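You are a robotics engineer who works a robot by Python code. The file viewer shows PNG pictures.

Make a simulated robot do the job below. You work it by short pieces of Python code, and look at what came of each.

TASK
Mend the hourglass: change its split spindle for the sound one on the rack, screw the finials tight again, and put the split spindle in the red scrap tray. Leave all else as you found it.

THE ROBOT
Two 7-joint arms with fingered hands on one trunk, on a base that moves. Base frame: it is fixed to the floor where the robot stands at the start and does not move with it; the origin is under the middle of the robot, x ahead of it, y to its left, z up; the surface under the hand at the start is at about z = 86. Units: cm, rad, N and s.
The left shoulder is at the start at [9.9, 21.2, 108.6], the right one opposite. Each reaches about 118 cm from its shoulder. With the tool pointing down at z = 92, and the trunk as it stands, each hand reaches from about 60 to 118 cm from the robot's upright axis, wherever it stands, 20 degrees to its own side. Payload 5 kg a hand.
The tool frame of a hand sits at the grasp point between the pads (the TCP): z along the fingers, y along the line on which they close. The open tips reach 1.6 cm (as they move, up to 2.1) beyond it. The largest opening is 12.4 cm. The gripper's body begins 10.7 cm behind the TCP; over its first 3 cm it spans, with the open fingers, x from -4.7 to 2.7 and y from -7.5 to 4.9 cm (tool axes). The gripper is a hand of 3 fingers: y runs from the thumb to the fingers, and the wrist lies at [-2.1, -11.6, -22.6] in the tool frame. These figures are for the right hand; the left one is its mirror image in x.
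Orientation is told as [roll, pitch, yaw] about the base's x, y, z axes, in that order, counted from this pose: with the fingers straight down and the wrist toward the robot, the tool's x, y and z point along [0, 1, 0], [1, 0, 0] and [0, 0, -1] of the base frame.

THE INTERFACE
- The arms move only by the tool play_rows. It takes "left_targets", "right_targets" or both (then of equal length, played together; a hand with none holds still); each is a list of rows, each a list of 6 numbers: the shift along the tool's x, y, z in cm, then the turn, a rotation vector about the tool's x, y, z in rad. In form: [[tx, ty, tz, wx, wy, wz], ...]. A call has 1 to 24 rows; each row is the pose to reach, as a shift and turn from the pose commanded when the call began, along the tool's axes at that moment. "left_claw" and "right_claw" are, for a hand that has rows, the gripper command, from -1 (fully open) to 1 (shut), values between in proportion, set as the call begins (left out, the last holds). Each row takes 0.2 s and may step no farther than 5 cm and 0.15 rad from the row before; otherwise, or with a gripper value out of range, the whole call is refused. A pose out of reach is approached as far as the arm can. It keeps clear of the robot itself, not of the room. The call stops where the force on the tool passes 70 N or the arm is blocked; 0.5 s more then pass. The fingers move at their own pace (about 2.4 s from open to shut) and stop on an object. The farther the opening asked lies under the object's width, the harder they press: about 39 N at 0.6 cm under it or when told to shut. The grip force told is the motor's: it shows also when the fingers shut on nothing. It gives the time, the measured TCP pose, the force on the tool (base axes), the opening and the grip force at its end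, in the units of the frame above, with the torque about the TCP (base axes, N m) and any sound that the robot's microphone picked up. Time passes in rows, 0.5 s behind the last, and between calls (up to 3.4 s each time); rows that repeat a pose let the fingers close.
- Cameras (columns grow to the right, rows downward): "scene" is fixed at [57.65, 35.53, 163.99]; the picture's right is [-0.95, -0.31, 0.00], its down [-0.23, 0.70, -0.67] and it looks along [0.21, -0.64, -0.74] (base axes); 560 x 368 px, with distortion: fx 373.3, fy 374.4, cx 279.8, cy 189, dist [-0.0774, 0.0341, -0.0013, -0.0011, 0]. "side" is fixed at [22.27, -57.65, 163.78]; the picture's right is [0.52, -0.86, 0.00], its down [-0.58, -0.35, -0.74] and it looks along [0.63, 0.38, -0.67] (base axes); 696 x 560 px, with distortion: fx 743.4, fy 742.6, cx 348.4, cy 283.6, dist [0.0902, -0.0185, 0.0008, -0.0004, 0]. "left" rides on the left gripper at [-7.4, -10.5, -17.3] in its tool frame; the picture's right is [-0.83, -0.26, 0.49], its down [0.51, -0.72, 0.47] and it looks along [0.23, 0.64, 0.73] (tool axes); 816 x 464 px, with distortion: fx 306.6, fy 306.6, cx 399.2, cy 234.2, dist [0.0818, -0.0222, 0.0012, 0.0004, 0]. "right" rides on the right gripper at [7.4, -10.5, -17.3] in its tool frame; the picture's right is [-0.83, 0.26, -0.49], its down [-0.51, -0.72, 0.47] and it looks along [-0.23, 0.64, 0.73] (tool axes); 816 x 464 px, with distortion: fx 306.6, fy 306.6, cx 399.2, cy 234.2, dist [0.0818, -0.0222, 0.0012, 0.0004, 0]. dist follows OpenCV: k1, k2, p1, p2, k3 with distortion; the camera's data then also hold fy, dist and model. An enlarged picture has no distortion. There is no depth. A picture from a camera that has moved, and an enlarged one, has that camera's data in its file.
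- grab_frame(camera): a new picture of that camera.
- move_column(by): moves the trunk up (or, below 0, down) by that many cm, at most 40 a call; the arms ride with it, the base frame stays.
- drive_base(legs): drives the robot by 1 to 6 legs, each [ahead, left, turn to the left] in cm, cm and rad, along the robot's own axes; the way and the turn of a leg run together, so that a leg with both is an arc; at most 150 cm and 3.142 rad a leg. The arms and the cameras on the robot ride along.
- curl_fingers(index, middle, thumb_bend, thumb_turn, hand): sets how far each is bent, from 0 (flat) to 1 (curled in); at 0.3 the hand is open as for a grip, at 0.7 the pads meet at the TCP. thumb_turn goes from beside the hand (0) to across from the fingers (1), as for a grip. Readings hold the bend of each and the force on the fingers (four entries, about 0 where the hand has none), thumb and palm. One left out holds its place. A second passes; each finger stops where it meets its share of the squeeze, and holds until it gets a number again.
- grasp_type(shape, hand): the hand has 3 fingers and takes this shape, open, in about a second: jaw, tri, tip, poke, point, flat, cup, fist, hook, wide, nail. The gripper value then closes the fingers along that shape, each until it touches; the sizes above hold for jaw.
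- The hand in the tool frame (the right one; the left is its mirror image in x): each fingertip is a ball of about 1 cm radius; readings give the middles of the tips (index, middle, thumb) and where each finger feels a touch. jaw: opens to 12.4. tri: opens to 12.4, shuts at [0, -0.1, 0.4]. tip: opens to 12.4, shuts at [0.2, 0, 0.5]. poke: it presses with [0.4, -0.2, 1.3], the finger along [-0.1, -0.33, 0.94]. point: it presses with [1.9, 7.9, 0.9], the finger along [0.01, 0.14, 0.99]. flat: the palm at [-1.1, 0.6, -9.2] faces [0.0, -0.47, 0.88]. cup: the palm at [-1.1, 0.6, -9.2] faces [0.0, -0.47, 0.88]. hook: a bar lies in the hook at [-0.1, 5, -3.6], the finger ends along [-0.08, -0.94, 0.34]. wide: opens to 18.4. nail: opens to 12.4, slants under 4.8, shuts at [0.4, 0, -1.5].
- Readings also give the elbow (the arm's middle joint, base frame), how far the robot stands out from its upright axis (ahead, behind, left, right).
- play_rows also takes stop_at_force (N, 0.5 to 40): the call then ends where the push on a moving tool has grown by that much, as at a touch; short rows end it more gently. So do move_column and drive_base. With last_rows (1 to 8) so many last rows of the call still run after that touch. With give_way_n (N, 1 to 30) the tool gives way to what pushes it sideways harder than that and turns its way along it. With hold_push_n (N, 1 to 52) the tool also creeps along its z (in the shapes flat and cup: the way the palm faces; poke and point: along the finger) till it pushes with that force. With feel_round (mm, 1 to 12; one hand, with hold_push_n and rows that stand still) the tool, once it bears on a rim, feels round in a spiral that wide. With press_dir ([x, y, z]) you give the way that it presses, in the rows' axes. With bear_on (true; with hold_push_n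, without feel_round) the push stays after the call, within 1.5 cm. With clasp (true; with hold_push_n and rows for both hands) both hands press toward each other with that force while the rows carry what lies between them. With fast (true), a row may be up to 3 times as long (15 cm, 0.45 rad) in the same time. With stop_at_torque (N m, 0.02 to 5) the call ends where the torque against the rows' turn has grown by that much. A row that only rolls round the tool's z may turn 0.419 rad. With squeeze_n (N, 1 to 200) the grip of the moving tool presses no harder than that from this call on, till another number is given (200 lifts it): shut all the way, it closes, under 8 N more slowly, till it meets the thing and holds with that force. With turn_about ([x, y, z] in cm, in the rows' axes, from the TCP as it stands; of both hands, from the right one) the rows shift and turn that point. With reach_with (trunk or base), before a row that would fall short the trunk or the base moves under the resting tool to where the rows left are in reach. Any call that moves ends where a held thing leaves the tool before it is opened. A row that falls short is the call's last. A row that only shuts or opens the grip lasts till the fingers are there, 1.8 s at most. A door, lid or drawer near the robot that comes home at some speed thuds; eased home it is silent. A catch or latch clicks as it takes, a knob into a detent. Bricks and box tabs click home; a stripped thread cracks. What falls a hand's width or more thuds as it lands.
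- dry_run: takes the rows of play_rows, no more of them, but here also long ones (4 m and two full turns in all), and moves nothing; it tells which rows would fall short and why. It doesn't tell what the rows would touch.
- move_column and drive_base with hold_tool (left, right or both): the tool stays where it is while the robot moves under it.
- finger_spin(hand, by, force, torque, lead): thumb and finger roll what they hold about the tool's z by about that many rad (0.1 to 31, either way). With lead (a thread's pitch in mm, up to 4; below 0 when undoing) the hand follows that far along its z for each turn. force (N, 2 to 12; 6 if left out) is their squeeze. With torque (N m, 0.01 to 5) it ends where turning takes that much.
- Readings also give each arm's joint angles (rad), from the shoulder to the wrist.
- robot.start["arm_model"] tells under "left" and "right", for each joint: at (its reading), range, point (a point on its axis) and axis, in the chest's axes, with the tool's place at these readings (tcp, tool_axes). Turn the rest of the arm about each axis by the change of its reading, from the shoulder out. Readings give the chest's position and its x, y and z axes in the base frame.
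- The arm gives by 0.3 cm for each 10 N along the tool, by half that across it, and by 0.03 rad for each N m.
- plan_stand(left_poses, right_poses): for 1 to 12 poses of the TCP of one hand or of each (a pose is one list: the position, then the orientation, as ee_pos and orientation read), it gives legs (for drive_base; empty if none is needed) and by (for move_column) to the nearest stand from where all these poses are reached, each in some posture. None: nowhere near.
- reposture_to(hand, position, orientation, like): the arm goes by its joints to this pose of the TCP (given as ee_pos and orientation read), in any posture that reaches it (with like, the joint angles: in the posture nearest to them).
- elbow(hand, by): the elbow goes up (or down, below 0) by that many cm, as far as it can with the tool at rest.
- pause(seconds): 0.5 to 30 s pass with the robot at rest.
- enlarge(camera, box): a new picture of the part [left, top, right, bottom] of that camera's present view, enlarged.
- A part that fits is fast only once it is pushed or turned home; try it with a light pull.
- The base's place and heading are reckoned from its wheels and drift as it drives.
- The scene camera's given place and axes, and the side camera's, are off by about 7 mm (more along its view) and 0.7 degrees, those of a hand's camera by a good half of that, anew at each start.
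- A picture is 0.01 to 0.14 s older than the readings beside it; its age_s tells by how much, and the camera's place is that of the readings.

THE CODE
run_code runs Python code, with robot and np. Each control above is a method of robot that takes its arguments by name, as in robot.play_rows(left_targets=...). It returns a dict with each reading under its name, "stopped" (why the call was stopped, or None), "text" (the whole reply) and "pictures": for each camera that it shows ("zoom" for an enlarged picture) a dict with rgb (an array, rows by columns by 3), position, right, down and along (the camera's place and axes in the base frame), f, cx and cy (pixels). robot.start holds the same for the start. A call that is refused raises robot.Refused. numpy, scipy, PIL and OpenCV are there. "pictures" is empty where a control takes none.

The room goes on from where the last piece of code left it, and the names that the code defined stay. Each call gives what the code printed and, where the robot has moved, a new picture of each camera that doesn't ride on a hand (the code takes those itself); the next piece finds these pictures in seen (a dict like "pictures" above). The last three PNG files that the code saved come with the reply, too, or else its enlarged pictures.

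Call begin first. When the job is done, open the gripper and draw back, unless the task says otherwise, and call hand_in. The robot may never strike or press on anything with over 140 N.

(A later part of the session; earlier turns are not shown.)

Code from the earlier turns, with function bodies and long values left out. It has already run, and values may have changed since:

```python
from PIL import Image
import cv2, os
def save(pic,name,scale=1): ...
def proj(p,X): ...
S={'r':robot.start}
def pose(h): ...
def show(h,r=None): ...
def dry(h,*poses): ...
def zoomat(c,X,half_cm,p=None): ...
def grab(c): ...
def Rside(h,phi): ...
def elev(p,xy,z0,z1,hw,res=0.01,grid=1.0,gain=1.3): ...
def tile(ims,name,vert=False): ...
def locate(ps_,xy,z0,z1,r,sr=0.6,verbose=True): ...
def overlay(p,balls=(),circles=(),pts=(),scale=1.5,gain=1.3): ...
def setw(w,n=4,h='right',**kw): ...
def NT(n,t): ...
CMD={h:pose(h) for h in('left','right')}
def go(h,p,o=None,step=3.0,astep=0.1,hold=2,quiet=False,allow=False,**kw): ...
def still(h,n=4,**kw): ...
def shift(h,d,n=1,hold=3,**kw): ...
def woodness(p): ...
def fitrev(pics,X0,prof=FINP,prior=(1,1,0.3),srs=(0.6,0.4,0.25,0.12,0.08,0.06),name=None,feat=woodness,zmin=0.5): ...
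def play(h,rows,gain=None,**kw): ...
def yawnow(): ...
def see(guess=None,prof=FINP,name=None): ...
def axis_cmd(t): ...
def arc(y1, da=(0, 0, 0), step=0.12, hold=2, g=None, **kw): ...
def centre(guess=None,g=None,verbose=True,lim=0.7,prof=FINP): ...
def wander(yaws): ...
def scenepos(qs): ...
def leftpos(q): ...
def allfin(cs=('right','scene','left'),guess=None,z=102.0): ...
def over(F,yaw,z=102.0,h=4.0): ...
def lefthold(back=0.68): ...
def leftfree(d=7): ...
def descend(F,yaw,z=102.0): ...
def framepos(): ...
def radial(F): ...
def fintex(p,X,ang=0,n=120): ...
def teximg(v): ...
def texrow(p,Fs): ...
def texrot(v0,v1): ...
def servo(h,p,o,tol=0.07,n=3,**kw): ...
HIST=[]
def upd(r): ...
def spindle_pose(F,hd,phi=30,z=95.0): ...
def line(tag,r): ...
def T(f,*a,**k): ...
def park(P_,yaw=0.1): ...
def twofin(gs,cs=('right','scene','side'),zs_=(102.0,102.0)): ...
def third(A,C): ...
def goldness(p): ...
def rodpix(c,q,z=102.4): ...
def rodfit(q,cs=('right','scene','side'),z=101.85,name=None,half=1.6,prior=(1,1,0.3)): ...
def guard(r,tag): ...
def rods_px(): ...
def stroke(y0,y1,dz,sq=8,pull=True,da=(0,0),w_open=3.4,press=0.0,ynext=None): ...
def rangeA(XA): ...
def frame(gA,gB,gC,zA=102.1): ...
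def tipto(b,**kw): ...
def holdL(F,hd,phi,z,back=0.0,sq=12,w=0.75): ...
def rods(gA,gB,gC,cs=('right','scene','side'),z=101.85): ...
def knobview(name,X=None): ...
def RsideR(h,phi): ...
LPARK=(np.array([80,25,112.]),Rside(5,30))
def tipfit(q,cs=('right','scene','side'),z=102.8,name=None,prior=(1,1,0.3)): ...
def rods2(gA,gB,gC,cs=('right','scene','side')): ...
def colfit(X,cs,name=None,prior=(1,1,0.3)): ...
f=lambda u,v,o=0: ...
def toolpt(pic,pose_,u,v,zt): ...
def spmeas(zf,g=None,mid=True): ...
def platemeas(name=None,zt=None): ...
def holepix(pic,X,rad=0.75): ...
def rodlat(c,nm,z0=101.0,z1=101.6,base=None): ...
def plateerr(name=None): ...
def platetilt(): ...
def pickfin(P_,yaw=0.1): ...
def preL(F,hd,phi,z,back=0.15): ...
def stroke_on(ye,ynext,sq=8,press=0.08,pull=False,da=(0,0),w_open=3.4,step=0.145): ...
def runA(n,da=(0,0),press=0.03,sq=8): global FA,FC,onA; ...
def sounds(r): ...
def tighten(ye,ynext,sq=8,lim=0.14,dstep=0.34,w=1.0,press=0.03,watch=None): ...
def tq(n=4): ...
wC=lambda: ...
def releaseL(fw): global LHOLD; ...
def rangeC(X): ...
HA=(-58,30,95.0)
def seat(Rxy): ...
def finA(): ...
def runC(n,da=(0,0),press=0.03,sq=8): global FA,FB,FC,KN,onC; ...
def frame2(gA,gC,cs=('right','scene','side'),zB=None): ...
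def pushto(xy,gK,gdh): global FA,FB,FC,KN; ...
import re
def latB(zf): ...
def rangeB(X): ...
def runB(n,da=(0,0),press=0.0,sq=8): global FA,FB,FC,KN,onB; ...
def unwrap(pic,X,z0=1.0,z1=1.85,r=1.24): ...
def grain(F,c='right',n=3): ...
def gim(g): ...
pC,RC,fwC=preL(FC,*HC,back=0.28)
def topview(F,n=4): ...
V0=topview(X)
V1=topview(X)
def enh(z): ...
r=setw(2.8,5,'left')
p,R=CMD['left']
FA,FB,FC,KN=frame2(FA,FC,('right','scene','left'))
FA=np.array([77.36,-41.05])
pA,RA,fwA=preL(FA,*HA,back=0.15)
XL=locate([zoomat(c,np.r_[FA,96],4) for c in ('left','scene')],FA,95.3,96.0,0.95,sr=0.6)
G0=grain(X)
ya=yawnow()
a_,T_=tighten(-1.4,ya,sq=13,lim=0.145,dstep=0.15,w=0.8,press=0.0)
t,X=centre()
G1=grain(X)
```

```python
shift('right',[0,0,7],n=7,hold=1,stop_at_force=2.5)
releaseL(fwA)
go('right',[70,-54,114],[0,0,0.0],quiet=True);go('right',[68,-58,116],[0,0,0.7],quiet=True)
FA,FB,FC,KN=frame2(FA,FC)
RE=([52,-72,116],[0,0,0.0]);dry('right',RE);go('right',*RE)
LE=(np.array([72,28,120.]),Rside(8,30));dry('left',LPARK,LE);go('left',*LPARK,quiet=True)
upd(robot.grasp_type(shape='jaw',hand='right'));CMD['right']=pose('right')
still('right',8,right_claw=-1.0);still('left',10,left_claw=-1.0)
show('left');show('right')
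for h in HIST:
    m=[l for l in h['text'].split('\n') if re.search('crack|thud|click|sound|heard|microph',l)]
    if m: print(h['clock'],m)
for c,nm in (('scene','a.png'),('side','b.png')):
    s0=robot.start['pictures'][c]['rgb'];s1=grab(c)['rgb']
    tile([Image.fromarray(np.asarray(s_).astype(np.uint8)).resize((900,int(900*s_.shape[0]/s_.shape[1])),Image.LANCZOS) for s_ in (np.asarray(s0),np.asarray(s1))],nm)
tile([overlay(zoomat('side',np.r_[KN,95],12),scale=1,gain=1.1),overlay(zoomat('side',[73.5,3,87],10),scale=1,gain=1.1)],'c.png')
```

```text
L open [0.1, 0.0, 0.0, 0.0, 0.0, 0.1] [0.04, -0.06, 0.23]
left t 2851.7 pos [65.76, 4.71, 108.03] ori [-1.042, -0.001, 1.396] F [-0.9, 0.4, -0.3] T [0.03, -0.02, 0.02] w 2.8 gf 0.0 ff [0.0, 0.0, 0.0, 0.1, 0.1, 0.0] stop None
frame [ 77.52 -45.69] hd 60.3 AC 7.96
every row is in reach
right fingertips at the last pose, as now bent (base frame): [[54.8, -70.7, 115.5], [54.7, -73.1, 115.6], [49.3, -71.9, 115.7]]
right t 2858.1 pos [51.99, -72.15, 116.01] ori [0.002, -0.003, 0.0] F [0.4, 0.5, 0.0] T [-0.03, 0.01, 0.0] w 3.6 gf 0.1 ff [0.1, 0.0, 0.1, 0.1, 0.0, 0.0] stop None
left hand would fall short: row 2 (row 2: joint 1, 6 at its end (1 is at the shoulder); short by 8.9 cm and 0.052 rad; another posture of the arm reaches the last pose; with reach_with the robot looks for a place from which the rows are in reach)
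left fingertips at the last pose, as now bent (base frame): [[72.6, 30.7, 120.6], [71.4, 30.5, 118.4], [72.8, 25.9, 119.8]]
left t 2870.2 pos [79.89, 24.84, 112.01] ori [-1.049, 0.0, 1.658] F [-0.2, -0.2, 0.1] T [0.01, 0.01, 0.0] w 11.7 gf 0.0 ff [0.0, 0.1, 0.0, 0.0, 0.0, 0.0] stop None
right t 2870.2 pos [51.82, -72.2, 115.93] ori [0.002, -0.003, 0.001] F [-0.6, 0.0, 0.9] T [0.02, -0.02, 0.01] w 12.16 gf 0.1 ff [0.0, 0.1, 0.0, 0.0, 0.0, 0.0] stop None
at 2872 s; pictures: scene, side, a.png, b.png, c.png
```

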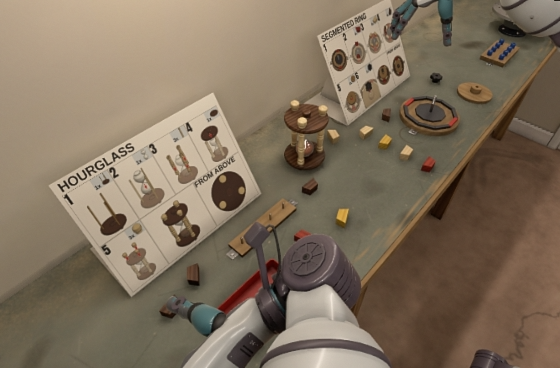

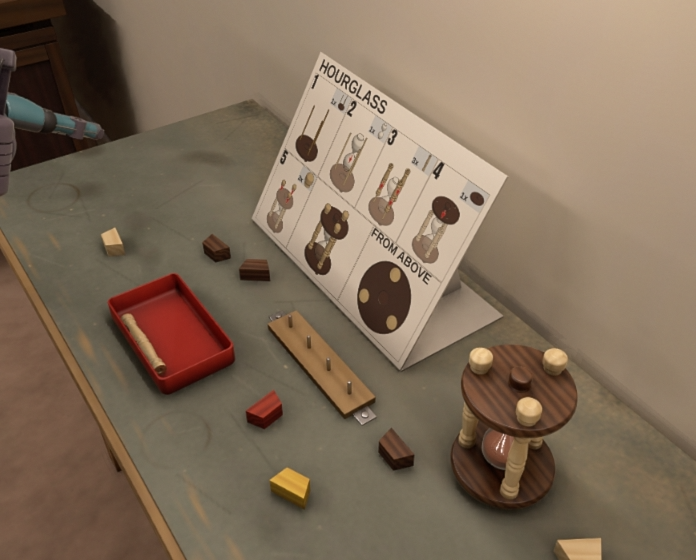

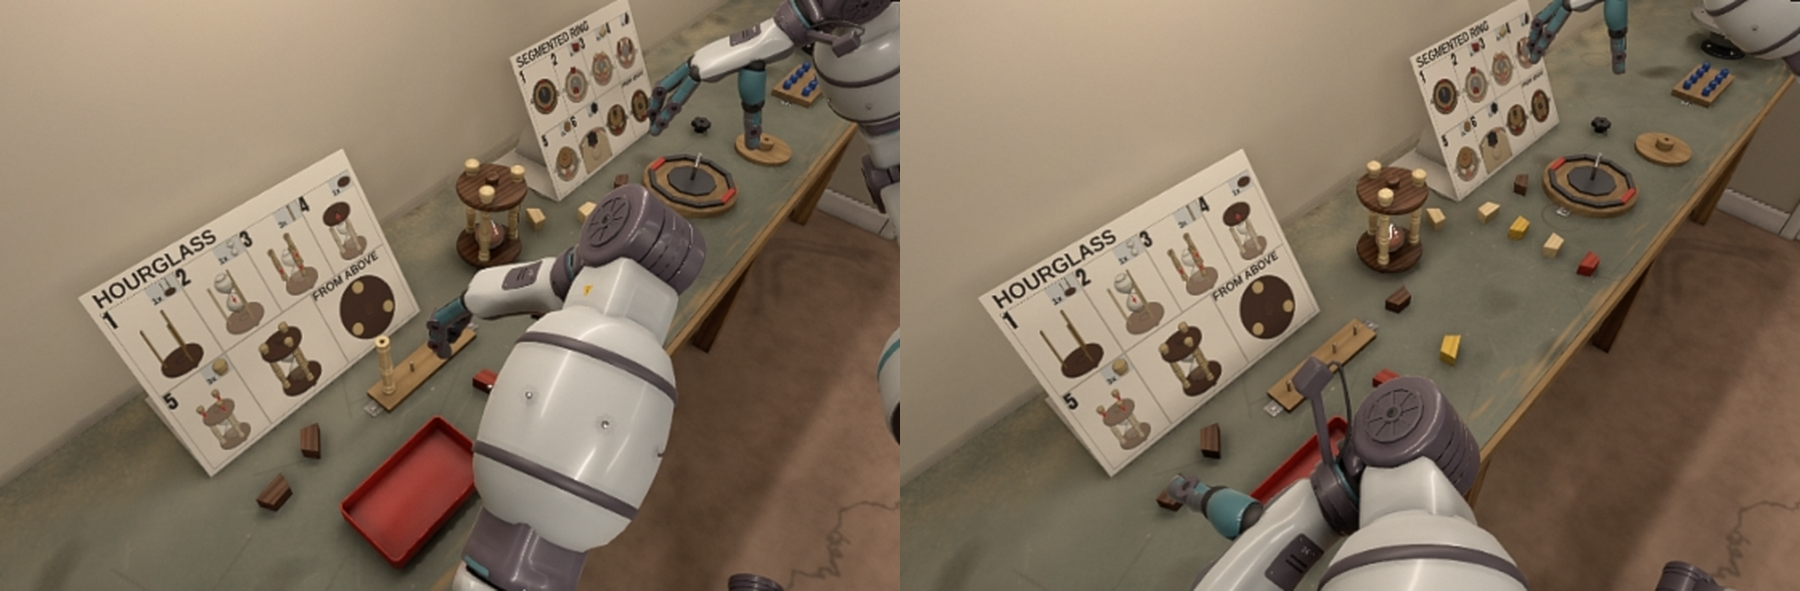

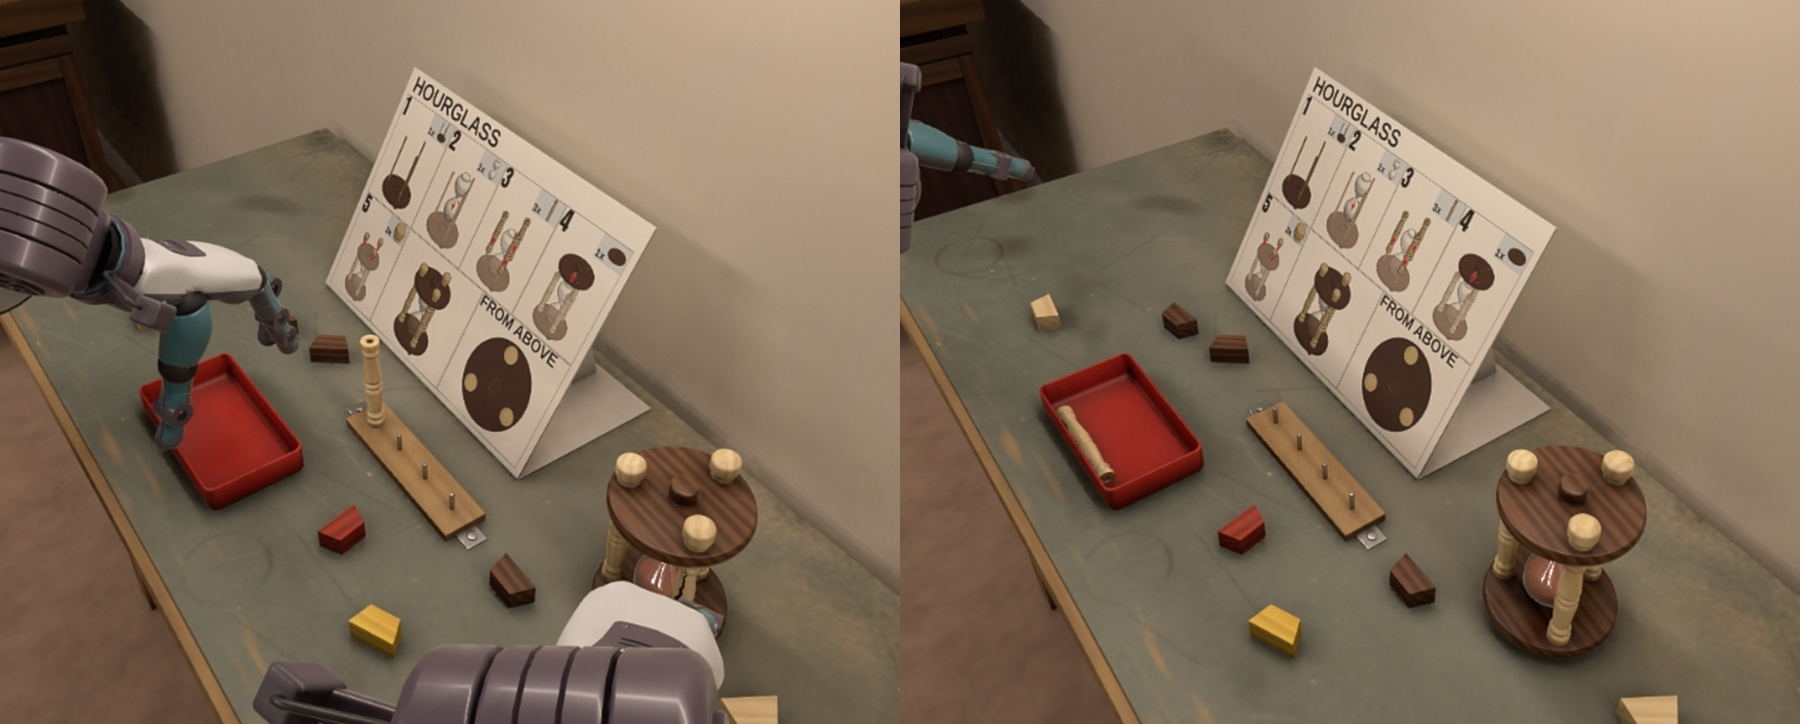

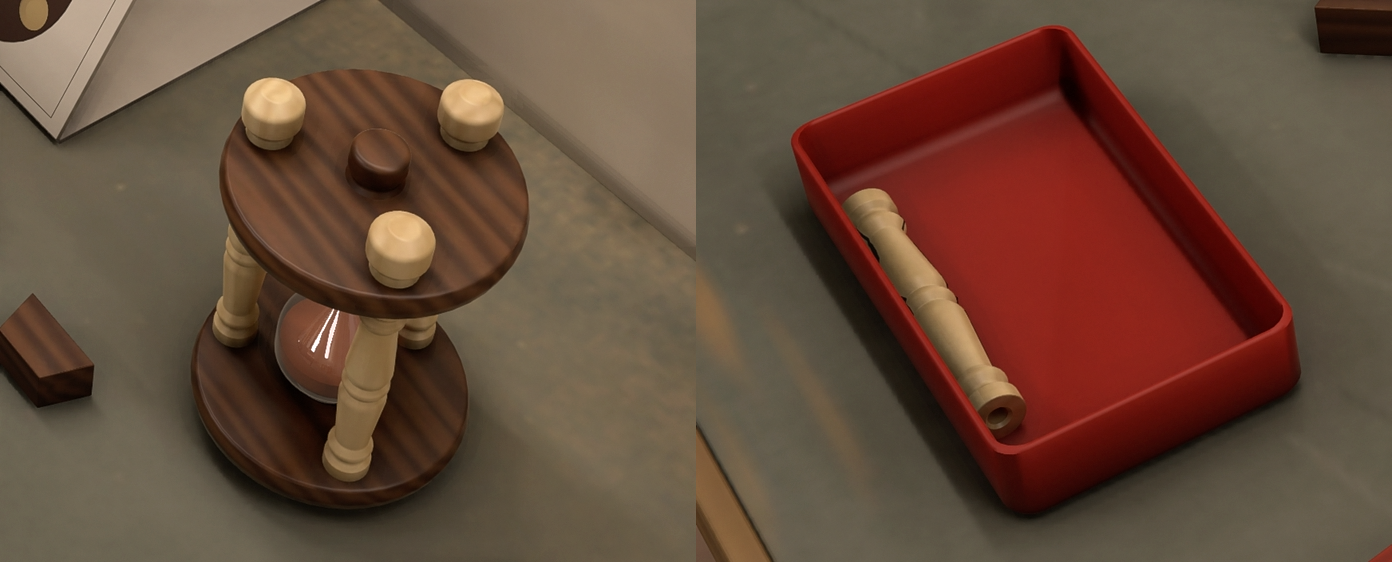

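Request:
hand_in()

```text
Handed in.
```

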